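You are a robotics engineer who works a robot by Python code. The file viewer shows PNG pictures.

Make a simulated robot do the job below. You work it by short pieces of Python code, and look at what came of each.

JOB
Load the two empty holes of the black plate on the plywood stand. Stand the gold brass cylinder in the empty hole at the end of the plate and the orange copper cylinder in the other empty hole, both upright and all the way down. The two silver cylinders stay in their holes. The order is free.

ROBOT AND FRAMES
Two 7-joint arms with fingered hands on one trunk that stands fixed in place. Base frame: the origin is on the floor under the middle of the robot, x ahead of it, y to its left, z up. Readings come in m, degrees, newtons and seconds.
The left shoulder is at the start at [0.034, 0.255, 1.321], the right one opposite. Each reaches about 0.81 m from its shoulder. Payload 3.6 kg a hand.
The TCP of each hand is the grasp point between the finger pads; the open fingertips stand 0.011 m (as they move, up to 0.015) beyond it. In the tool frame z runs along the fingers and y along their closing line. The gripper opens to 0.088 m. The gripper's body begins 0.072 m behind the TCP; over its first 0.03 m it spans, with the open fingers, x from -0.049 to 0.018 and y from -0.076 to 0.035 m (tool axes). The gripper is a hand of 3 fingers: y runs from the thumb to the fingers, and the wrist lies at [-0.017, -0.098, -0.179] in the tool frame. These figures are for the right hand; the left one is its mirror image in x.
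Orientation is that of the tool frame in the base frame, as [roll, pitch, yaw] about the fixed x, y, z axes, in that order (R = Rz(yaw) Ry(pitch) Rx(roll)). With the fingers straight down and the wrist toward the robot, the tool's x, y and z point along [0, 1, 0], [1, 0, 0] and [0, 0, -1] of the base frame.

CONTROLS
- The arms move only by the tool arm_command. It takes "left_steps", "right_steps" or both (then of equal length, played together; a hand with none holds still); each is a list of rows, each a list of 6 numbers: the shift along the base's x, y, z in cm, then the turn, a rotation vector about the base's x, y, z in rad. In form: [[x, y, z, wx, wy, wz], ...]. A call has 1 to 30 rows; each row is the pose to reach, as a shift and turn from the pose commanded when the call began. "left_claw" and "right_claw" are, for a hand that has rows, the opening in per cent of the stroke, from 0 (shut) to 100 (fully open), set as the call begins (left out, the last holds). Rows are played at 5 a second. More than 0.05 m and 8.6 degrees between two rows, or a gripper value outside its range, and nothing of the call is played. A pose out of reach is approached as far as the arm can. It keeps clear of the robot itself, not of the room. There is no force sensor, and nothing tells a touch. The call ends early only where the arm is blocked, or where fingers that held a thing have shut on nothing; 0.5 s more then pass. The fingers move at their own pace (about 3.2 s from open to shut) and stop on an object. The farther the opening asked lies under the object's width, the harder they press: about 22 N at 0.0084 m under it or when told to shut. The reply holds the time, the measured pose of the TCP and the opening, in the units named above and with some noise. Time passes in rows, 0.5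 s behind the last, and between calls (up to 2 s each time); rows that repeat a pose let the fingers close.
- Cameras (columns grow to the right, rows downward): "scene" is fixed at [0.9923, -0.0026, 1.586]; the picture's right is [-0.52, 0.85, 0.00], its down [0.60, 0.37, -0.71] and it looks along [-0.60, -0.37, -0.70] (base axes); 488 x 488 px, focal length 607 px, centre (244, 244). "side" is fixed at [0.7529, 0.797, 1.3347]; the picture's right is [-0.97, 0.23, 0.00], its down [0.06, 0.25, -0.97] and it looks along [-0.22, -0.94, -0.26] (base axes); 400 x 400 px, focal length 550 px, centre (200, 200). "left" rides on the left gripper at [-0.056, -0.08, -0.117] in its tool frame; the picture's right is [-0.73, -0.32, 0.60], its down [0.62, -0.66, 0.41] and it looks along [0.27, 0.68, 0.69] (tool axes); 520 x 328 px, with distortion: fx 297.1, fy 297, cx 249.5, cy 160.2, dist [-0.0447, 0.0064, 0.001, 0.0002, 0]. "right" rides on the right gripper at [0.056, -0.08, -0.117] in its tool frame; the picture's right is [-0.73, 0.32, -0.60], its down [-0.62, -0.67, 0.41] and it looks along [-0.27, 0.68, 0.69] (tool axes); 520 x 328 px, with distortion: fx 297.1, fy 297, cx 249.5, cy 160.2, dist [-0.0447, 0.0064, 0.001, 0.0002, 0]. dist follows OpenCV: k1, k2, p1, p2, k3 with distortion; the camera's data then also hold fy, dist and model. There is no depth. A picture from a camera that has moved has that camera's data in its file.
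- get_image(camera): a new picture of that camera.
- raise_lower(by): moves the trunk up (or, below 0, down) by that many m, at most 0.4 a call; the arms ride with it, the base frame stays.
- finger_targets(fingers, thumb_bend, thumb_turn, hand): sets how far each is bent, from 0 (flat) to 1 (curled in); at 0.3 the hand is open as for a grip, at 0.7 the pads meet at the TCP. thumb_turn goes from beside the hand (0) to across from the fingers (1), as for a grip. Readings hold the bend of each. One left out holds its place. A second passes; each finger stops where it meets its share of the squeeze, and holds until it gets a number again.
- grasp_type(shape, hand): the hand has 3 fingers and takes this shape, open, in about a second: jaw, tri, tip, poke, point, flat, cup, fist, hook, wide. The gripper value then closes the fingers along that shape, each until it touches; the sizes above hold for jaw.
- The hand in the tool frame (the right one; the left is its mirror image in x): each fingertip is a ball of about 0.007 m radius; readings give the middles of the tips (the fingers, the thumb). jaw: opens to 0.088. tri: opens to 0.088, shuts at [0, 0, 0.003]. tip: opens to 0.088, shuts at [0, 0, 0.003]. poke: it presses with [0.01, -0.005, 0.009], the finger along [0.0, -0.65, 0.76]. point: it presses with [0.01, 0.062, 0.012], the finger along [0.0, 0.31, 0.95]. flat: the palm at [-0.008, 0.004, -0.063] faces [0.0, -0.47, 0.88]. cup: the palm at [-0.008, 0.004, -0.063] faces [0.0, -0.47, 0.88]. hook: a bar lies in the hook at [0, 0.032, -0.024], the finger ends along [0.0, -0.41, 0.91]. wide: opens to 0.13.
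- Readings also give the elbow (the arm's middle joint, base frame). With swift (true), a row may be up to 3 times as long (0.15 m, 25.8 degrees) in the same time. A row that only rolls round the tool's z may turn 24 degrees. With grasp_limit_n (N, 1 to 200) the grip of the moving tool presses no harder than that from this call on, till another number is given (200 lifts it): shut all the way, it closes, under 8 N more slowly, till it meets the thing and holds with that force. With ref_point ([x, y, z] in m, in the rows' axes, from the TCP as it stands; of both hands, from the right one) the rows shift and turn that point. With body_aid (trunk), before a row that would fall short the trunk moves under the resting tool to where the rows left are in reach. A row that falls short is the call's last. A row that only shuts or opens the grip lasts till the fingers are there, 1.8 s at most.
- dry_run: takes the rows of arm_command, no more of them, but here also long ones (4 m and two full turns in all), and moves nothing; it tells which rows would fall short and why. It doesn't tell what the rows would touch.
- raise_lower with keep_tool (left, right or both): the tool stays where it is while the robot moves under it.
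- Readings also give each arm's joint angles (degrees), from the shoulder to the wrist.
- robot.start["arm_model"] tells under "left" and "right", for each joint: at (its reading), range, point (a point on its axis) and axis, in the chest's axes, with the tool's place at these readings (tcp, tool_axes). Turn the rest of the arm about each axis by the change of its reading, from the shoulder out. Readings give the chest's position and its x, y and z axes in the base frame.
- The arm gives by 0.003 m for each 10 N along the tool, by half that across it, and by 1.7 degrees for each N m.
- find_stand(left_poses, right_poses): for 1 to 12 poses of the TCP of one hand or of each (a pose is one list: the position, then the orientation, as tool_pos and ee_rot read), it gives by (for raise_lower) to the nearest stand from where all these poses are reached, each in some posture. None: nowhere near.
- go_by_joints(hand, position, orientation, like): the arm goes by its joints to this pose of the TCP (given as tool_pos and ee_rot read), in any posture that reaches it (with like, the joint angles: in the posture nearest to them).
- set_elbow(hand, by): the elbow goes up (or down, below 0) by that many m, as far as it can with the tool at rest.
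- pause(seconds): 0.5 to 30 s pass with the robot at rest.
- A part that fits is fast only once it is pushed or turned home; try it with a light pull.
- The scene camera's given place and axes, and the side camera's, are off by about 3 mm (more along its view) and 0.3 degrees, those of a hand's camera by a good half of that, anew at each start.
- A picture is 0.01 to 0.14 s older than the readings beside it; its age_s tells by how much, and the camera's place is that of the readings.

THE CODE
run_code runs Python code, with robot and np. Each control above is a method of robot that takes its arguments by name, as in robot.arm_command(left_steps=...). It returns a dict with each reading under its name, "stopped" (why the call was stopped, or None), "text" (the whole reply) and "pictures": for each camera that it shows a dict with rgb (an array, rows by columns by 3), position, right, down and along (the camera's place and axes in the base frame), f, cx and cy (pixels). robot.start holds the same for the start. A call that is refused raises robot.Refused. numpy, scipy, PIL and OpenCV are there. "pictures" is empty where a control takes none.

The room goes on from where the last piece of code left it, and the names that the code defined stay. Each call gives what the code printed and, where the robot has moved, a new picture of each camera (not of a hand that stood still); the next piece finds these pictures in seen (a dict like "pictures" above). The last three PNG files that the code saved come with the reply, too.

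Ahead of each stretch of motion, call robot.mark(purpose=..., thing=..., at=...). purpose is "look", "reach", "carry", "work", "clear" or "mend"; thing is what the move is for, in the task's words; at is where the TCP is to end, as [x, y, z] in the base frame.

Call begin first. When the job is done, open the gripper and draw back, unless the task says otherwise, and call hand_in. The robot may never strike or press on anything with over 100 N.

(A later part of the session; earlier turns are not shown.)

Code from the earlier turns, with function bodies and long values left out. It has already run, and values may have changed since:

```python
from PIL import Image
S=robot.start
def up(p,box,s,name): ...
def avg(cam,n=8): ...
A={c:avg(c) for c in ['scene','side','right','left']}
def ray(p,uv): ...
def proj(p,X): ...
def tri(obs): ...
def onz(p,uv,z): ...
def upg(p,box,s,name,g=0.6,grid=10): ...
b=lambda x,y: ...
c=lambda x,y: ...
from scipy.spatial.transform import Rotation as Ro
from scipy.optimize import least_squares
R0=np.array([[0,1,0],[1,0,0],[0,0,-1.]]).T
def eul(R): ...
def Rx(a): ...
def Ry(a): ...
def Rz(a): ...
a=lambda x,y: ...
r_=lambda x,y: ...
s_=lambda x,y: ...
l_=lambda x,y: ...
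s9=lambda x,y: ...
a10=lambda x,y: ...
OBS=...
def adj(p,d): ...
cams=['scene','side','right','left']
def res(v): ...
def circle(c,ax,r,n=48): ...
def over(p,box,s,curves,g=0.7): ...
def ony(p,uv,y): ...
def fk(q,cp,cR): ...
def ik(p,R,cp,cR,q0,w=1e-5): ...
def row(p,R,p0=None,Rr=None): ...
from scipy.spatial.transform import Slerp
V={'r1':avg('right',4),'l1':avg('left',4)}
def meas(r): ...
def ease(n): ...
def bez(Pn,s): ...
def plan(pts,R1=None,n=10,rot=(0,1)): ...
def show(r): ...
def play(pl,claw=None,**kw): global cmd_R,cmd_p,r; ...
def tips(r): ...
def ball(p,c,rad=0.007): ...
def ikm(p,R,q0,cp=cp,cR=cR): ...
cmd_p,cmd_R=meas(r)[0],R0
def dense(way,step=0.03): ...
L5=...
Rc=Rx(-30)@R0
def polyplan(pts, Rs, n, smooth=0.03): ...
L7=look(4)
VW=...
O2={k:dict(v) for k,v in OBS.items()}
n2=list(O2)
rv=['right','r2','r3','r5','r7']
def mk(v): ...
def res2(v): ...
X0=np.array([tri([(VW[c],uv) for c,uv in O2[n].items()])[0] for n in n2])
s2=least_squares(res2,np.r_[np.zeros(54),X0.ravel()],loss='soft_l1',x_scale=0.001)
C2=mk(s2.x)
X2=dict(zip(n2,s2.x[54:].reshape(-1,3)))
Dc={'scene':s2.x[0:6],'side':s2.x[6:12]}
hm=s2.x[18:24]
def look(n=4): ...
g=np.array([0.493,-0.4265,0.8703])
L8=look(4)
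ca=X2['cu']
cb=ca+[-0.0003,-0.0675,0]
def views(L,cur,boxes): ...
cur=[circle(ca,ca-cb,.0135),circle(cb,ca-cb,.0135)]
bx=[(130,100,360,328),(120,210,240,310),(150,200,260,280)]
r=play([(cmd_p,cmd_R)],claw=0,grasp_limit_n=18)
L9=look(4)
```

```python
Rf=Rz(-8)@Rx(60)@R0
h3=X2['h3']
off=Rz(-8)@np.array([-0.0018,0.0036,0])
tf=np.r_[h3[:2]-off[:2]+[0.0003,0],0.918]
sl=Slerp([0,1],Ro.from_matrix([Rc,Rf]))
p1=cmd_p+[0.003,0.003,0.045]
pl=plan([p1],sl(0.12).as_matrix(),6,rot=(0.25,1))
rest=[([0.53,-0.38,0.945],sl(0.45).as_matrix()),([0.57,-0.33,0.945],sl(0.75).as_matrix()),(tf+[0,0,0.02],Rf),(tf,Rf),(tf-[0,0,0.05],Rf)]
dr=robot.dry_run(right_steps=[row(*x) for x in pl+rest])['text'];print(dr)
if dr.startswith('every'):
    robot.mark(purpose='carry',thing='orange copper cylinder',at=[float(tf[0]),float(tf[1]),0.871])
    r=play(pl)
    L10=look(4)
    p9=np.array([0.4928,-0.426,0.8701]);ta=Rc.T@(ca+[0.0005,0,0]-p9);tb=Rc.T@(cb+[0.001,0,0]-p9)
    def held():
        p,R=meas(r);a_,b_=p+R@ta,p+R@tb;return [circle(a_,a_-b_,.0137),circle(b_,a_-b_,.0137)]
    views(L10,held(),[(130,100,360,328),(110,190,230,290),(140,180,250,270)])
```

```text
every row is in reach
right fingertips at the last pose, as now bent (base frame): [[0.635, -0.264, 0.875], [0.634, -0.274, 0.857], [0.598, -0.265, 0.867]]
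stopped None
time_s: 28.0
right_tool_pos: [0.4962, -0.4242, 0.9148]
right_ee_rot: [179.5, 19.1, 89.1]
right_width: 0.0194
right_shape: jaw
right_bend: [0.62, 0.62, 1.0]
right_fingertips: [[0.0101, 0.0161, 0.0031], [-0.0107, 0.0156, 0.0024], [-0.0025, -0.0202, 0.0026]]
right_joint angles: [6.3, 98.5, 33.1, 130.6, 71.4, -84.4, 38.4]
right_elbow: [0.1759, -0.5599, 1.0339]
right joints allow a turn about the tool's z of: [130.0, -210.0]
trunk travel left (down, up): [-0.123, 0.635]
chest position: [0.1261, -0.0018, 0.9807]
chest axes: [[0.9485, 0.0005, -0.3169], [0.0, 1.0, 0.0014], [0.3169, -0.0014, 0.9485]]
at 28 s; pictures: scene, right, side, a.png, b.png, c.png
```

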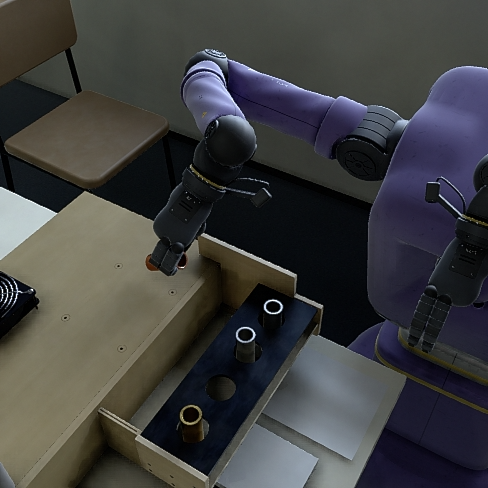

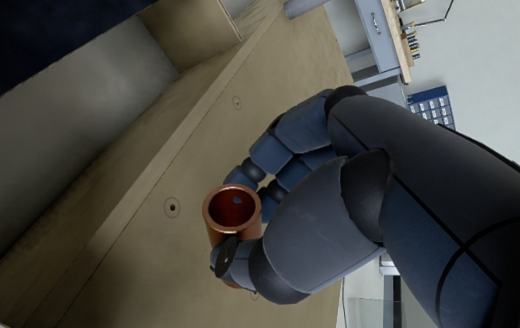

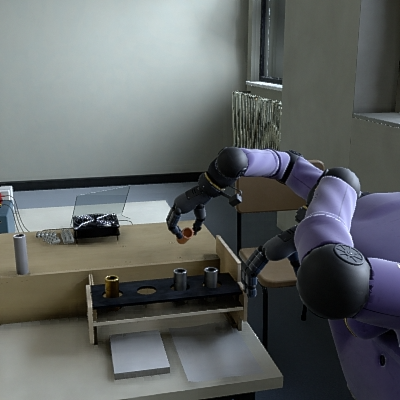

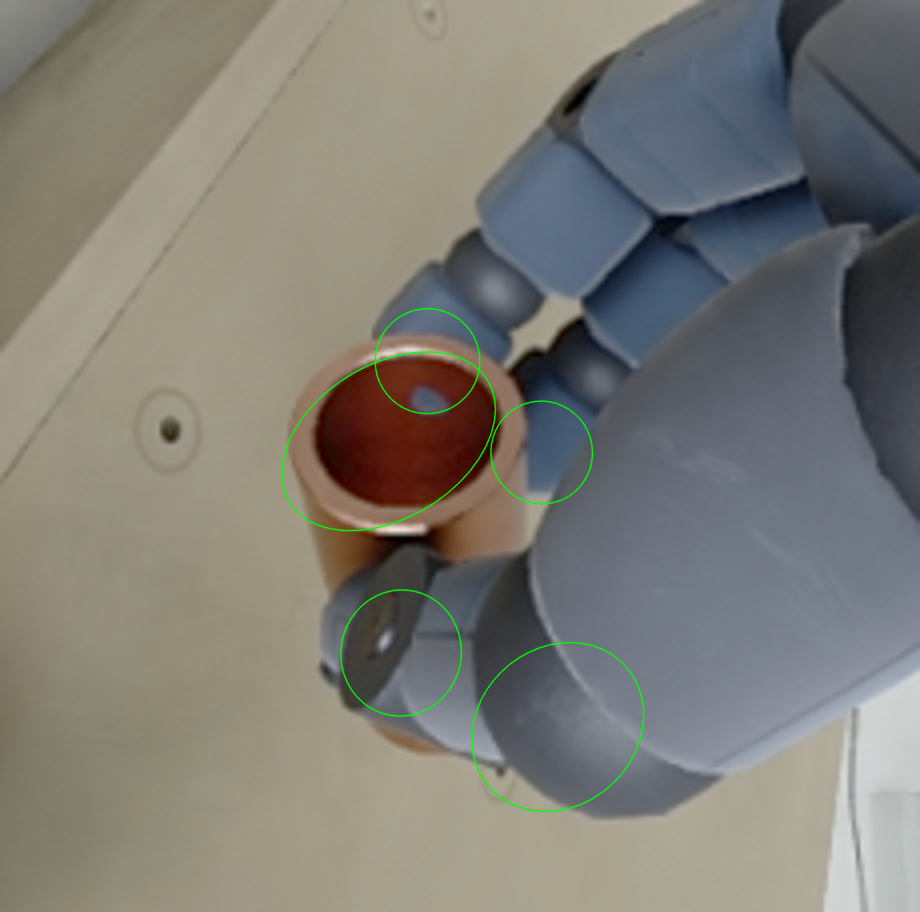

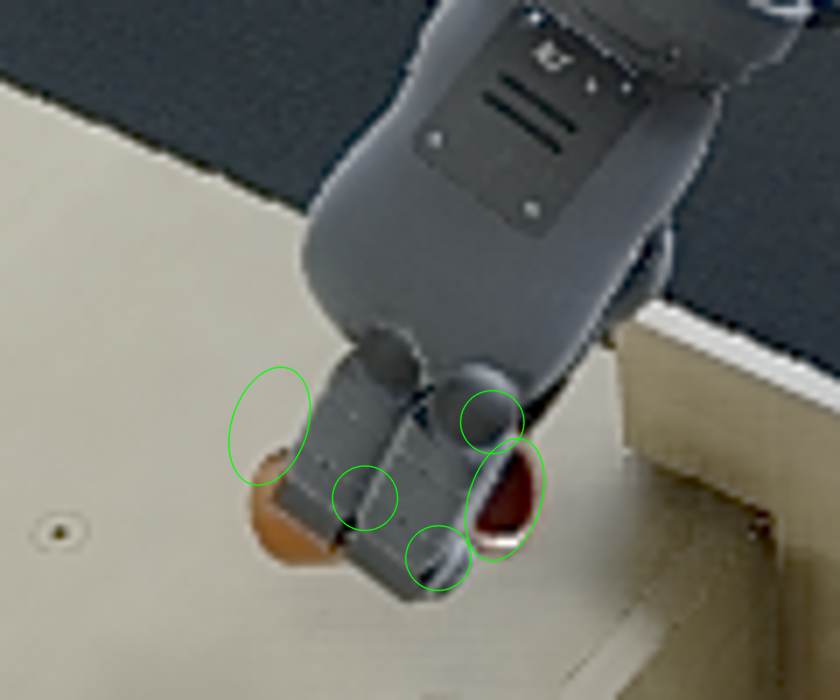

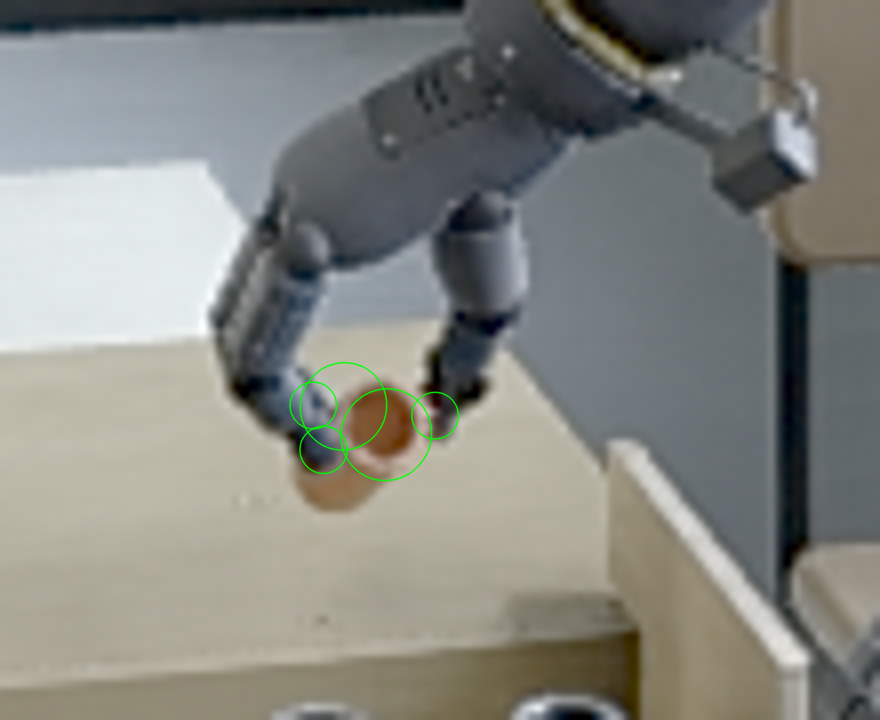

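```python
L11=look(5)
Image.fromarray(np.hstack([over(L10['right'],(180,160,290,310),6,[],0.5),over(L11['right'],(180,160,290,310),6,[],0.5)])).save('a.png')
upg(L11['scene'],(135,235,205,290),14,'b.png',0.5)
upg(L11['side'],(160,210,210,255),18,'c.png',0.6)
print(robot.get_image(camera='side')['text'])
```

```text
taken
at 28 s; pictures: a.png, b.png, c.png
```

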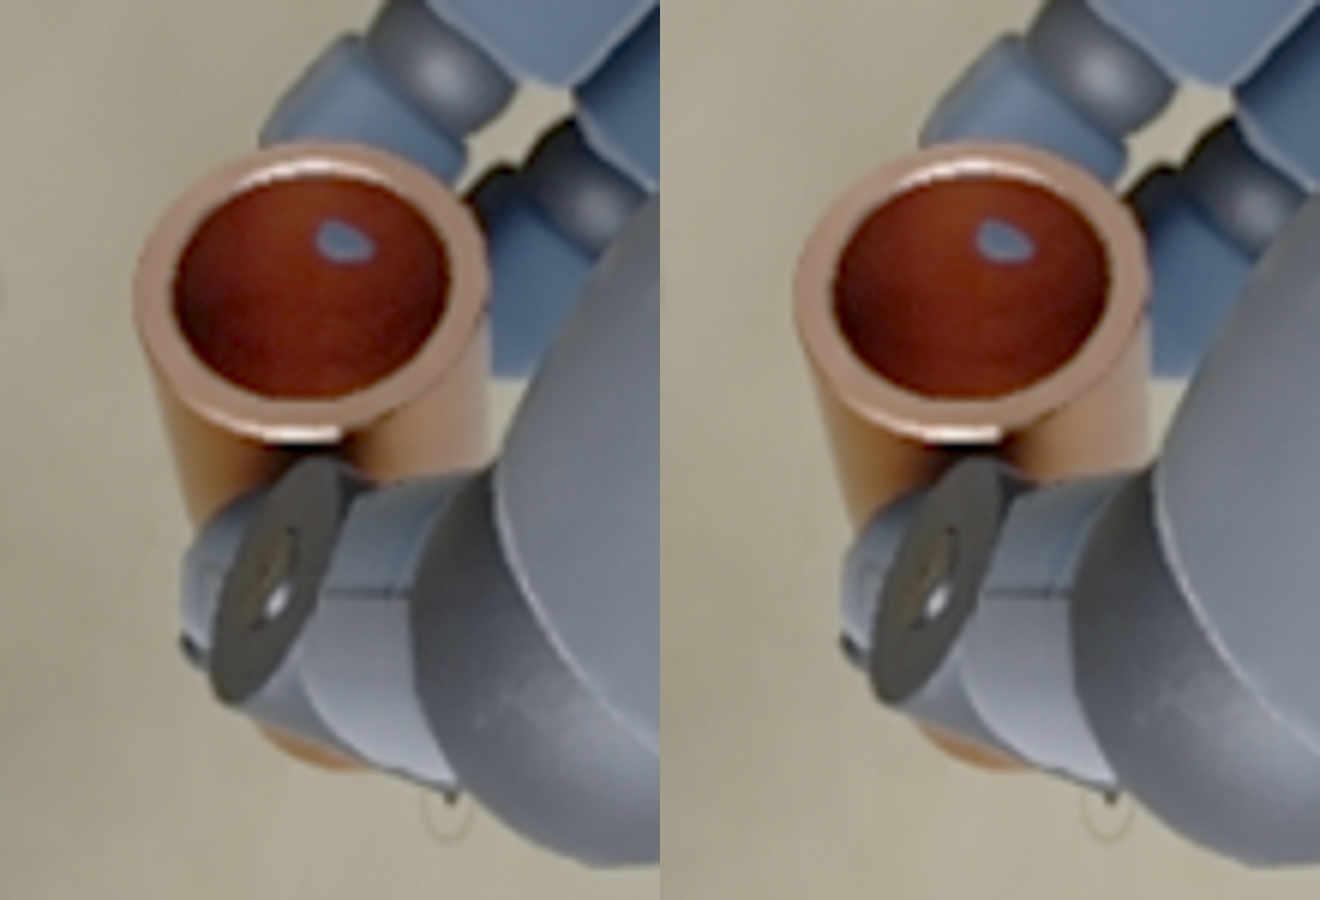

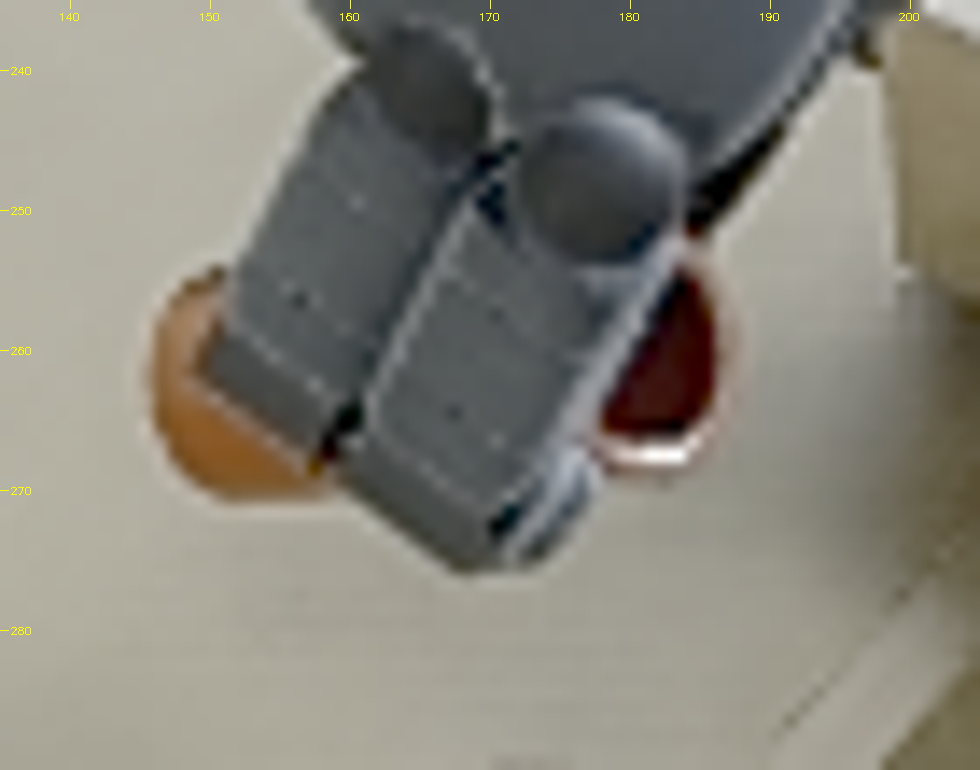

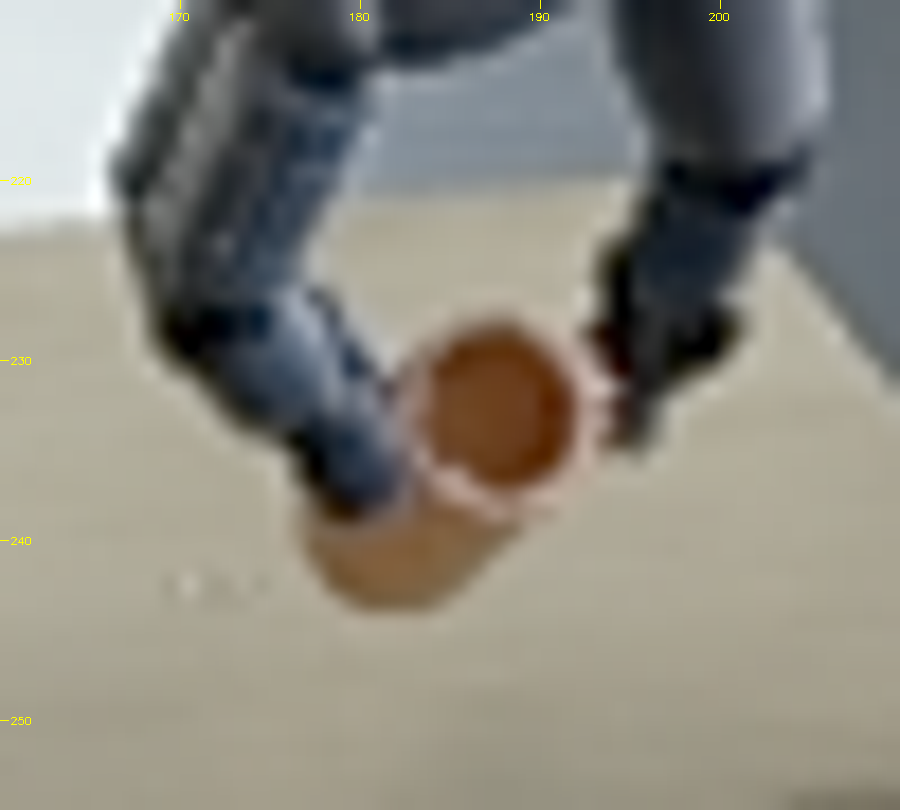

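```python
def camtool(p):
    # tool pose implied by a hand-camera picture (nominal mount from the start picture)
    B=np.array([p['right'],p['down'],p['along']]).T
    R=B@Bt.T;return np.array(p['position'])-R@ct,R
p0=A['right'];B0=np.array([p0['right'],p0['down'],p0['along']]).T
p0a=adj(p0,np.r_[B0@hm[:3],B0@hm[3:]]);ps,Rs=meas(S)
Bt=Rs.T@np.array([p0a['right'],p0a['down'],p0a['along']]).T;ct=Rs.T@(p0a['position']-ps);print(ct)
def dist_poly(uv,poly):
    a_,b_=poly[:-1],poly[1:];d=b_-a_;t=np.clip(((uv-a_)*d).sum(1)/(d*d).sum(1),0,1)
    return np.min(np.linalg.norm(a_+t[:,None]*d-uv,axis=1))
def fitcyl(L,obs,top0,ax0,rad=0.0137,ln=0.0675):
    ax0=np.array(ax0,float);ax0/=np.linalg.norm(ax0);e1=np.cross(ax0,[1,0,0]);e1/=np.linalg.norm(e1);e2=np.cross(ax0,e1)
    def un(v):
        ax=ax0+v[3]*e1+v[4]*e2;return v[:3],ax/np.linalg.norm(ax)
    def f(v):
        t,ax=un(v);out=[]
        for c,kind,uvs in obs:
            for uv in uvs:
                if kind=='centre': out+=list(proj(L[c],t)[0]-uv)
                elif kind=='side':
                    o,d=ray(L[c],uv);n=np.cross(d,ax);n/=np.linalg.norm(n);out.append((abs((t-o)@n)-rad)*L[c]['f']/np.linalg.norm(t-o))
                else: out.append(dist_poly(np.array(uv),proj(L[c],circle(t-(ln*ax if kind=='bot' else 0),ax,rad,90))))
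        return np.array(out)
    s=least_squares(f,np.r_[top0,0,0],x_scale=[.001]*3+[.02]*2,loss='soft_l1')
    print('rms',np.sqrt(np.mean(s.fun**2)));return un(s.x)
H=lambda pts:[(180+x/6,160+y/6) for x,y in pts]
obs=[('right','top',H([(134,295),(160,215),(230,157),(320,141),(410,160),(470,215),(490,280),(460,365),(390,422),(300,445),(210,425),(155,370)])),
('right','bot',H([(275,745),(305,762),(345,771)])),('right','side',H([(165,430),(188,510),(489,400),(486,455)])),
('scene','bot',[(135+x/14,235+y/14) for x,y in[(215,268),(170,305),(150,375),(165,445),(215,495)]]),
('scene','centre',[(135+655/14,235+352/14)]),
('side','centre',[(160+503/18,210+405/18)]),('side','bot',[(160+x/18,210+y/18) for x,y in[(300,530),(330,585),(395,612)]])]
t_,ax_=fitcyl(L11,obs,[0.494,-0.41,0.916],[0,0.87,0.5])
p_,R_=camtool(L11['right']);print(p_,eul(R_))
print(t_,ax_,'tool',R_.T@(t_-p_),R_.T@ax_,np.degrees(np.arctan2(-(R_.T@ax_)[2],(R_.T@ax_)[0])))
tt,at=R_.T@(t_-p_),R_.T@ax_
for f_ in r['right_fingertips']:
    d=np.array(f_)-tt;print('depth',-d@at,'radial',d-(d@at)*at,np.linalg.norm(d-(d@at)*at))
```

```text
[ 0.055  -0.0795 -0.1166]
rms 0.4975428388838776
[ 0.4972 -0.422   0.9144] [np.float64(179.56), np.float64(19.07), np.float64(89.17)]
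[ 0.4943 -0.4095  0.9179] [-0.0503  0.8566  0.5134] tool [ 0.0107 -0.003  -0.0073] [ 0.641  -0.0567 -0.7653] 50.050441833942536
depth 0.009430093077024677 radial [0.0055 0.0186 0.0032] 0.019637270809437987
depth 0.022199779616339132 radial [-0.0071  0.0174 -0.0073] 0.02011550103367374
depth 0.015067112310174735 radial [-0.0035 -0.018  -0.0016] 0.01844641252386344
at 28 s; pictures: none, as the robot has not moved
```

```python
def upright(at,yaw):
    y=np.array([0,1.,0]);y-=at*(y@at);y/=np.linalg.norm(y)
    Mt=np.array([y,np.cross(at,y),at]).T
    return Rz(yaw)@Mt.T
Rf=upright(at,-8);print(eul(Rf))
tf=np.r_[h3[:2],0.8625+0.0675]-Rf@tt;print(tf)
p2=np.array([0.555,-0.412,0.93])
pl=plan([[0.51,-0.424,0.93],p2],Rf,13)
dr=robot.dry_run(right_steps=[row(*x) for x in pl+[((p2+tf)/2,Rf),(tf,Rf),(tf-[0,0,0.05],Rf)]])['text'];print(dr)
if dr.startswith('every'):
    robot.mark(purpose='carry',thing='orange copper cylinder',at=[float(tf[0]),float(tf[1]),0.871])
    r=play(pl)
    L12=look(4)
    def held(L):
        p,R=camtool(L['right']);a_=p+R@tt;ax=R@at;return [circle(a_,ax,.0137),circle(a_-0.0675*ax,ax,.0137)]
    Image.fromarray(np.hstack([over(L11['right'],(180,160,290,310),6,held(L11),0.5),over(L12['right'],(180,160,290,310),6,held(L12),0.5)])).save('a.png')
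    def around(p,Xc,h): 
        u,v=proj(p,Xc)[0].astype(int);return (u-h,v-h,u+h,v+h)
    b1=around(L12['scene'],p2-[0,0,.02],40);b2=around(L12['side'],p2-[0,0,.02],30);print(b1,b2)
    Image.fromarray(over(L12['scene'],b1,10,held(L12),0.5)).save('b.png')
    Image.fromarray(over(L12['side'],b2,14,held(L12),0.5)).save('c.png')
```

```text
[np.float64(-175.76), np.float64(-39.87), np.float64(79.28)]
[ 0.6171 -0.2686  0.9174]
every row is in reach
right fingertips at the last pose, as now bent (base frame): [[0.635, -0.262, 0.87], [0.632, -0.277, 0.857], [0.597, -0.267, 0.865]]
stopped None
time_s: 31.1
right_tool_pos: [0.5566, -0.414, 0.93]
right_ee_rot: [-176.1, -39.9, 79.5]
right_width: 0.0194
right_shape: jaw
right_bend: [0.62, 0.6, 1.0]
right_fingertips: [[0.0101, 0.0161, 0.0031], [-0.0107, 0.0156, 0.0024], [0.0005, -0.02, 0.0022]]
right_joint angles: [4.4, 90.5, 29.9, 103.8, 111.8, -58.2, 34.6]
right_elbow: [0.1697, -0.5674, 0.9852]
right joints allow a turn about the tool's z of: [150.0, -50.0]
trunk travel left (down, up): [-0.123, 0.635]
chest position: [0.1261, -0.0021, 0.9807]
chest axes: [[0.9484, 0.0005, -0.3169], [0.0, 1.0, 0.0017], [0.3169, -0.0017, 0.9484]]
(np.int64(117), np.int64(248), np.int64(197), np.int64(328)) (np.int64(132), np.int64(207), np.int64(192), np.int64(267))
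at 31 s; pictures: scene, right, side, a.png, b.png, c.png
```

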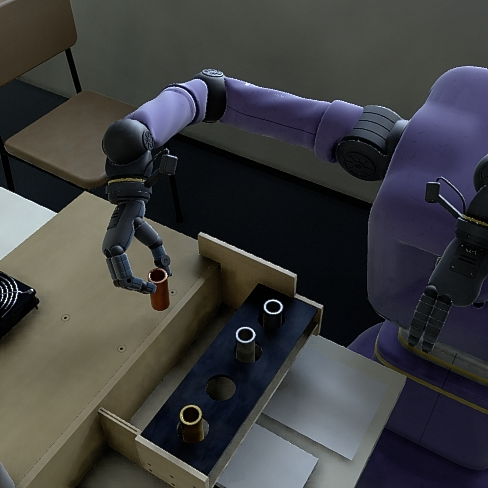

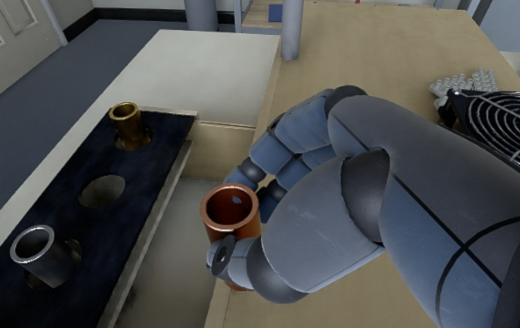

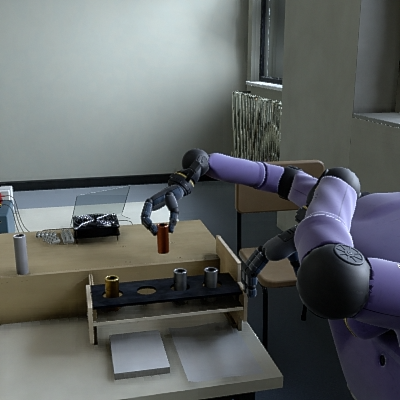

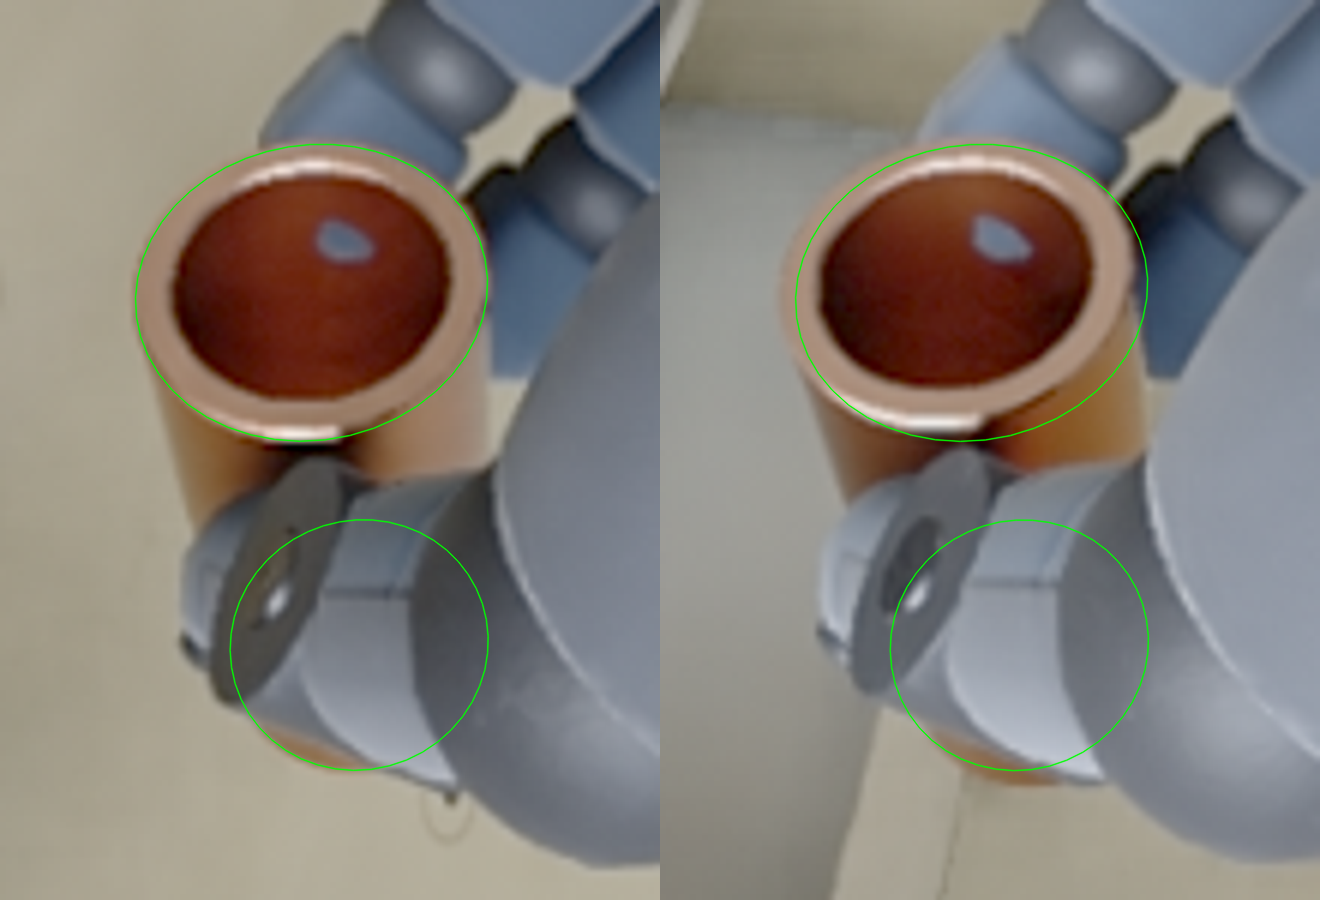

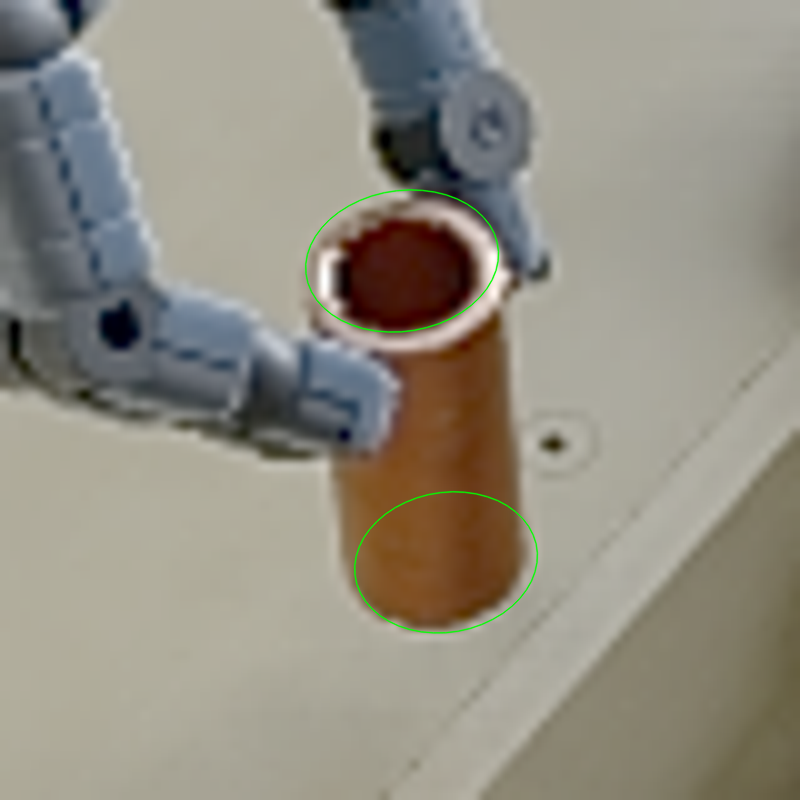

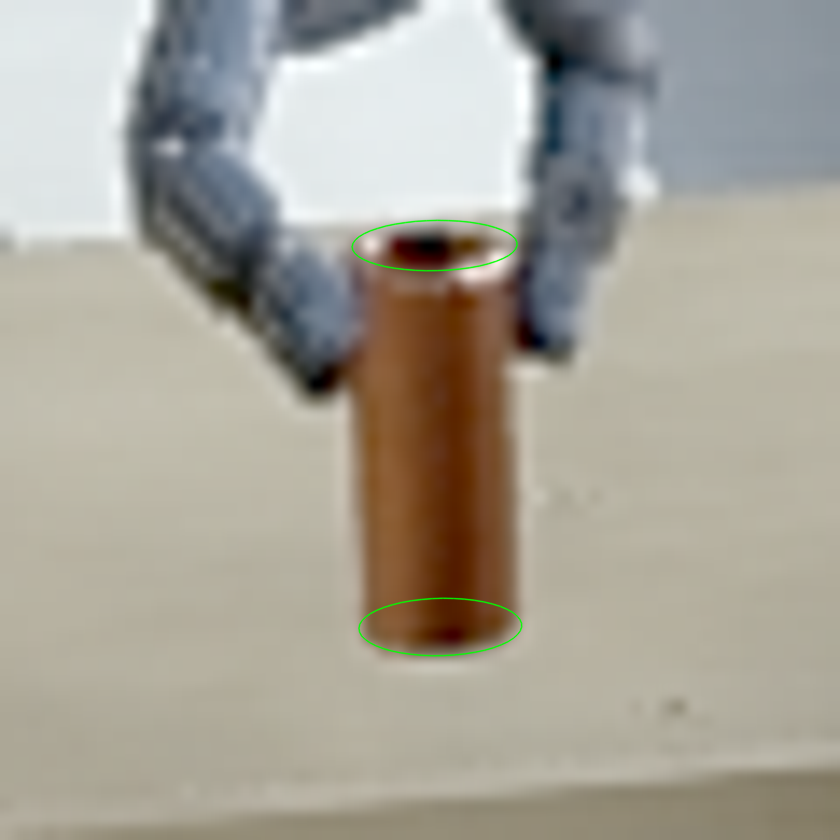

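```python
H2=lambda pts:H([(x-660,y) for x,y in pts])
obs=[('right','top',H2([(783,285),(806,210),(875,155),(970,135),(1060,153),(1117,205),(1136,265),(1108,345),(1035,407),(940,434),(855,412),(802,358)])),
('right','bot',H2([(935,750),(975,775),(1030,786)])),('right','side',H2([(812,410),(841,490),(1140,390),(1144,445)])),
('scene','bot',[(117+x/10,248+y/10) for x,y in[(347,575),(375,615),(430,630),(490,610),(527,555)]]),
('scene','centre',[(117+406/10,248+276/10)]),
('side','centre',[(132+433/14,207+255/14)]),('side','side',[(132+x/14,207+y/14) for x,y in[(356,420),(512,420),(364,600),(517,600)]])]
p_,R_=camtool(L12['right'])
t_,ax_=fitcyl(L12,obs,p_+R_@tt,[0,0.02,1])
print(p_,eul(R_),cmd_p)
print(t_,ax_,'tool',R_.T@(t_-p_),R_.T@ax_)
tt,at=R_.T@(t_-p_),R_.T@ax_
corr=Ro.from_rotvec(np.cross(ax_,[0,0,1])).as_matrix()
Rf=corr@cmd_R
tf=np.r_[h3[:2],0.860+0.0675]-corr@(t_-p_)+(cmd_p-p_)*0.5;print(tf,eul(Rf))
pl=plan([[0.6,-0.36,0.935],tf+[0,-0.01,0.02],tf],Rf,12)
dr=robot.dry_run(right_steps=[row(*x) for x in pl+[(tf-[0,0,0.025],Rf),(tf-[0,0,0.05],Rf)]])['text'];print(dr)
if dr.startswith('every') and ax_[2]>0.99:
    robot.mark(purpose='carry',thing='orange copper cylinder',at=[float(tf[0]),float(tf[1]),0.871])
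    r=play(pl)
    L13=look(4)
    cur=[circle(h3,[0,0,1],.0215),circle([*h3[:2],0.860],[0,0,1],.0137),circle([*h3[:2],0.9275],[0,0,1],.0137)]
    Image.fromarray(np.hstack([over(L13['right'],(160,160,290,328),5,held(L13),0.5),over(L13['right'],(160,160,290,328),5,cur,0.5)])).save('a.png')
    b1=around(L13['scene'],tf-[0,0,.03],50);b2=around(L13['side'],tf-[0,0,.03],45);print(b1,b2)
    Image.fromarray(over(L13['scene'],b1,9,cur,0.5)).save('b.png')
    Image.fromarray(over(L13['side'],b2,10,cur,0.5)).save('c.png')
```

```text
rms 0.6074241315603554
[ 0.5567 -0.4125  0.9304] [np.float64(-175.78), np.float64(-39.87), np.float64(79.35)] [ 0.555 -0.412  0.93 ]
[ 0.5556 -0.4075  0.9431] [0.0267 0.0388 0.9989] tool [ 0.0117 -0.0025 -0.0065] [ 0.6734 -0.0353 -0.7384]
[ 0.6159 -0.2691  0.9145] [np.float64(-177.23), np.float64(-42.33), np.float64(80.25)]
every row is in reach
right fingertips at the last pose, as now bent (base frame): [[0.633, -0.263, 0.868], [0.631, -0.277, 0.855], [0.596, -0.266, 0.863]]
stopped None
time_s: 34.0
right_tool_pos: [0.616, -0.2691, 0.9162]
right_ee_rot: [-176.9, -42.4, 80.2]
right_width: 0.0191
right_shape: jaw
right_bend: [0.62, 0.6, 1.0]
right_fingertips: [[0.0094, 0.0176, 0.0035], [-0.0097, 0.0165, 0.0031], [-0.0008, -0.0183, 0.0015]]
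right_joint angles: [-14.4, 119.2, 30.1, 110.4, 115.0, -24.1, 53.7]
right_elbow: [0.2488, -0.5203, 1.1028]
right joints allow a turn about the tool's z of: [150.0, -60.0]
trunk travel left (down, up): [-0.123, 0.635]
chest position: [0.1253, -0.0019, 0.9797]
chest axes: [[0.9481, 0.0004, -0.318], [0.0, 1.0, 0.0013], [0.318, -0.0012, 0.9481]]
(np.int64(167), np.int64(321), np.int64(267), np.int64(421)) (np.int64(100), np.int64(227), np.int64(190), np.int64(317))
at 34 s; pictures: scene, right, side, a.png, b.png, c.png
```

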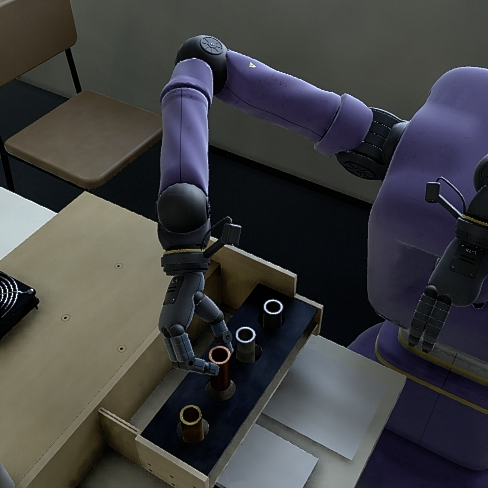

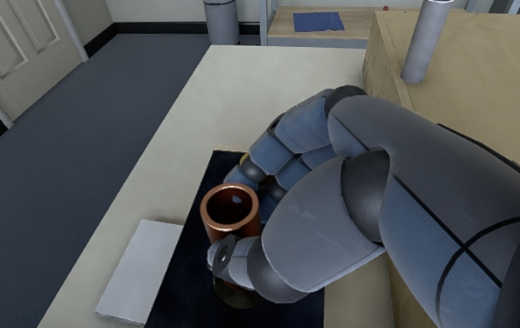

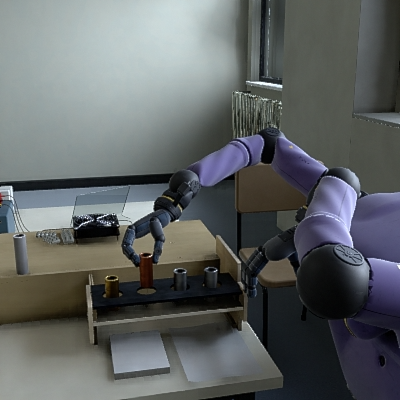

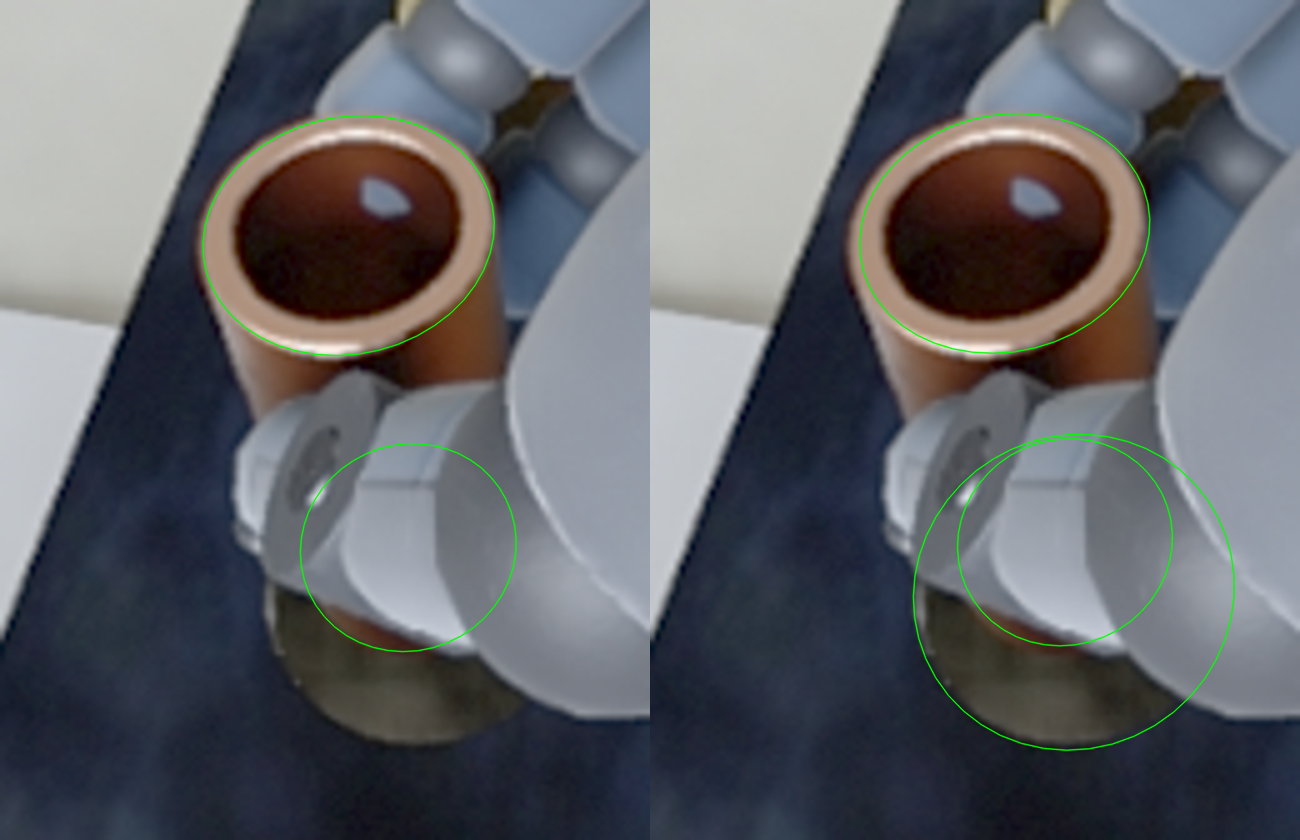

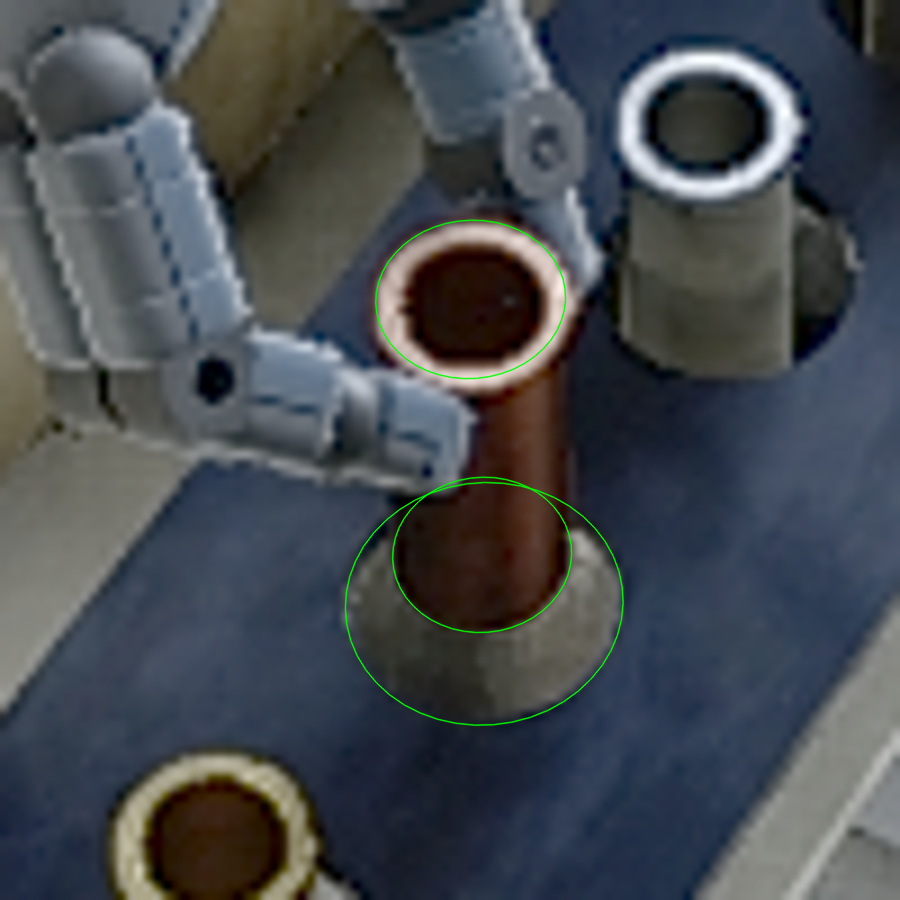

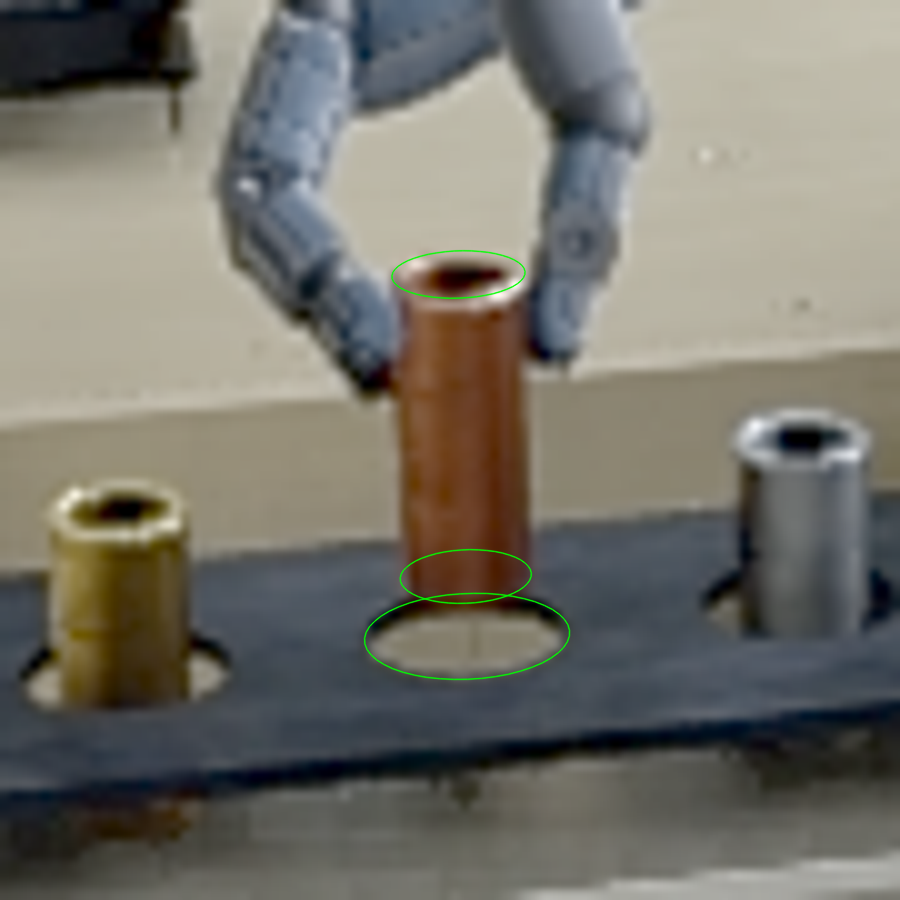

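```python
t3=cmd_p+[0,0,-0.045]
robot.mark(purpose='carry',thing='orange copper cylinder',at=t3.tolist())
r=play(plan([t3],None,7))
L14=look(4)
cur=[circle([*h3[:2],0.8153],[0,0,1],.0137),circle([*h3[:2],0.8828],[0,0,1],.0137)]
Image.fromarray(np.hstack([over(L13['right'],(160,160,290,328),5,held(L13),0.5),over(L14['right'],(160,160,290,328),5,held(L14),0.5)])).save('a.png')
Image.fromarray(over(L14['scene'],(150,320,280,450),7,cur,0.5)).save('b.png')
Image.fromarray(over(L14['side'],(90,225,230,320),8,cur,0.5)).save('c.png')
print(cmd_p)
```

```text
stopped None
time_s: 35.7
right_tool_pos: [0.6155, -0.2691, 0.8701]
right_ee_rot: [-176.9, -42.4, 80.2]
right_width: 0.0191
right_shape: jaw
right_bend: [0.62, 0.6, 1.0]
right_fingertips: [[0.0094, 0.0176, 0.0035], [-0.0097, 0.0165, 0.0031], [-0.0008, -0.0183, 0.0015]]
right_joint angles: [-18.6, 119.9, 26.6, 111.6, 110.6, -16.7, 55.3]
right_elbow: [0.2618, -0.5188, 1.0923]
right joints allow a turn about the tool's z of: [150.0, -20.0]
trunk travel left (down, up): [-0.123, 0.635]
chest position: [0.1252, -0.0019, 0.9797]
chest axes: [[0.9481, 0.0004, -0.3178], [0.0, 1.0, 0.0013], [0.3178, -0.0013, 0.9481]]
[ 0.6159 -0.2691  0.8695]
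at 36 s; pictures: scene, right, side, a.png, b.png, c.png
```

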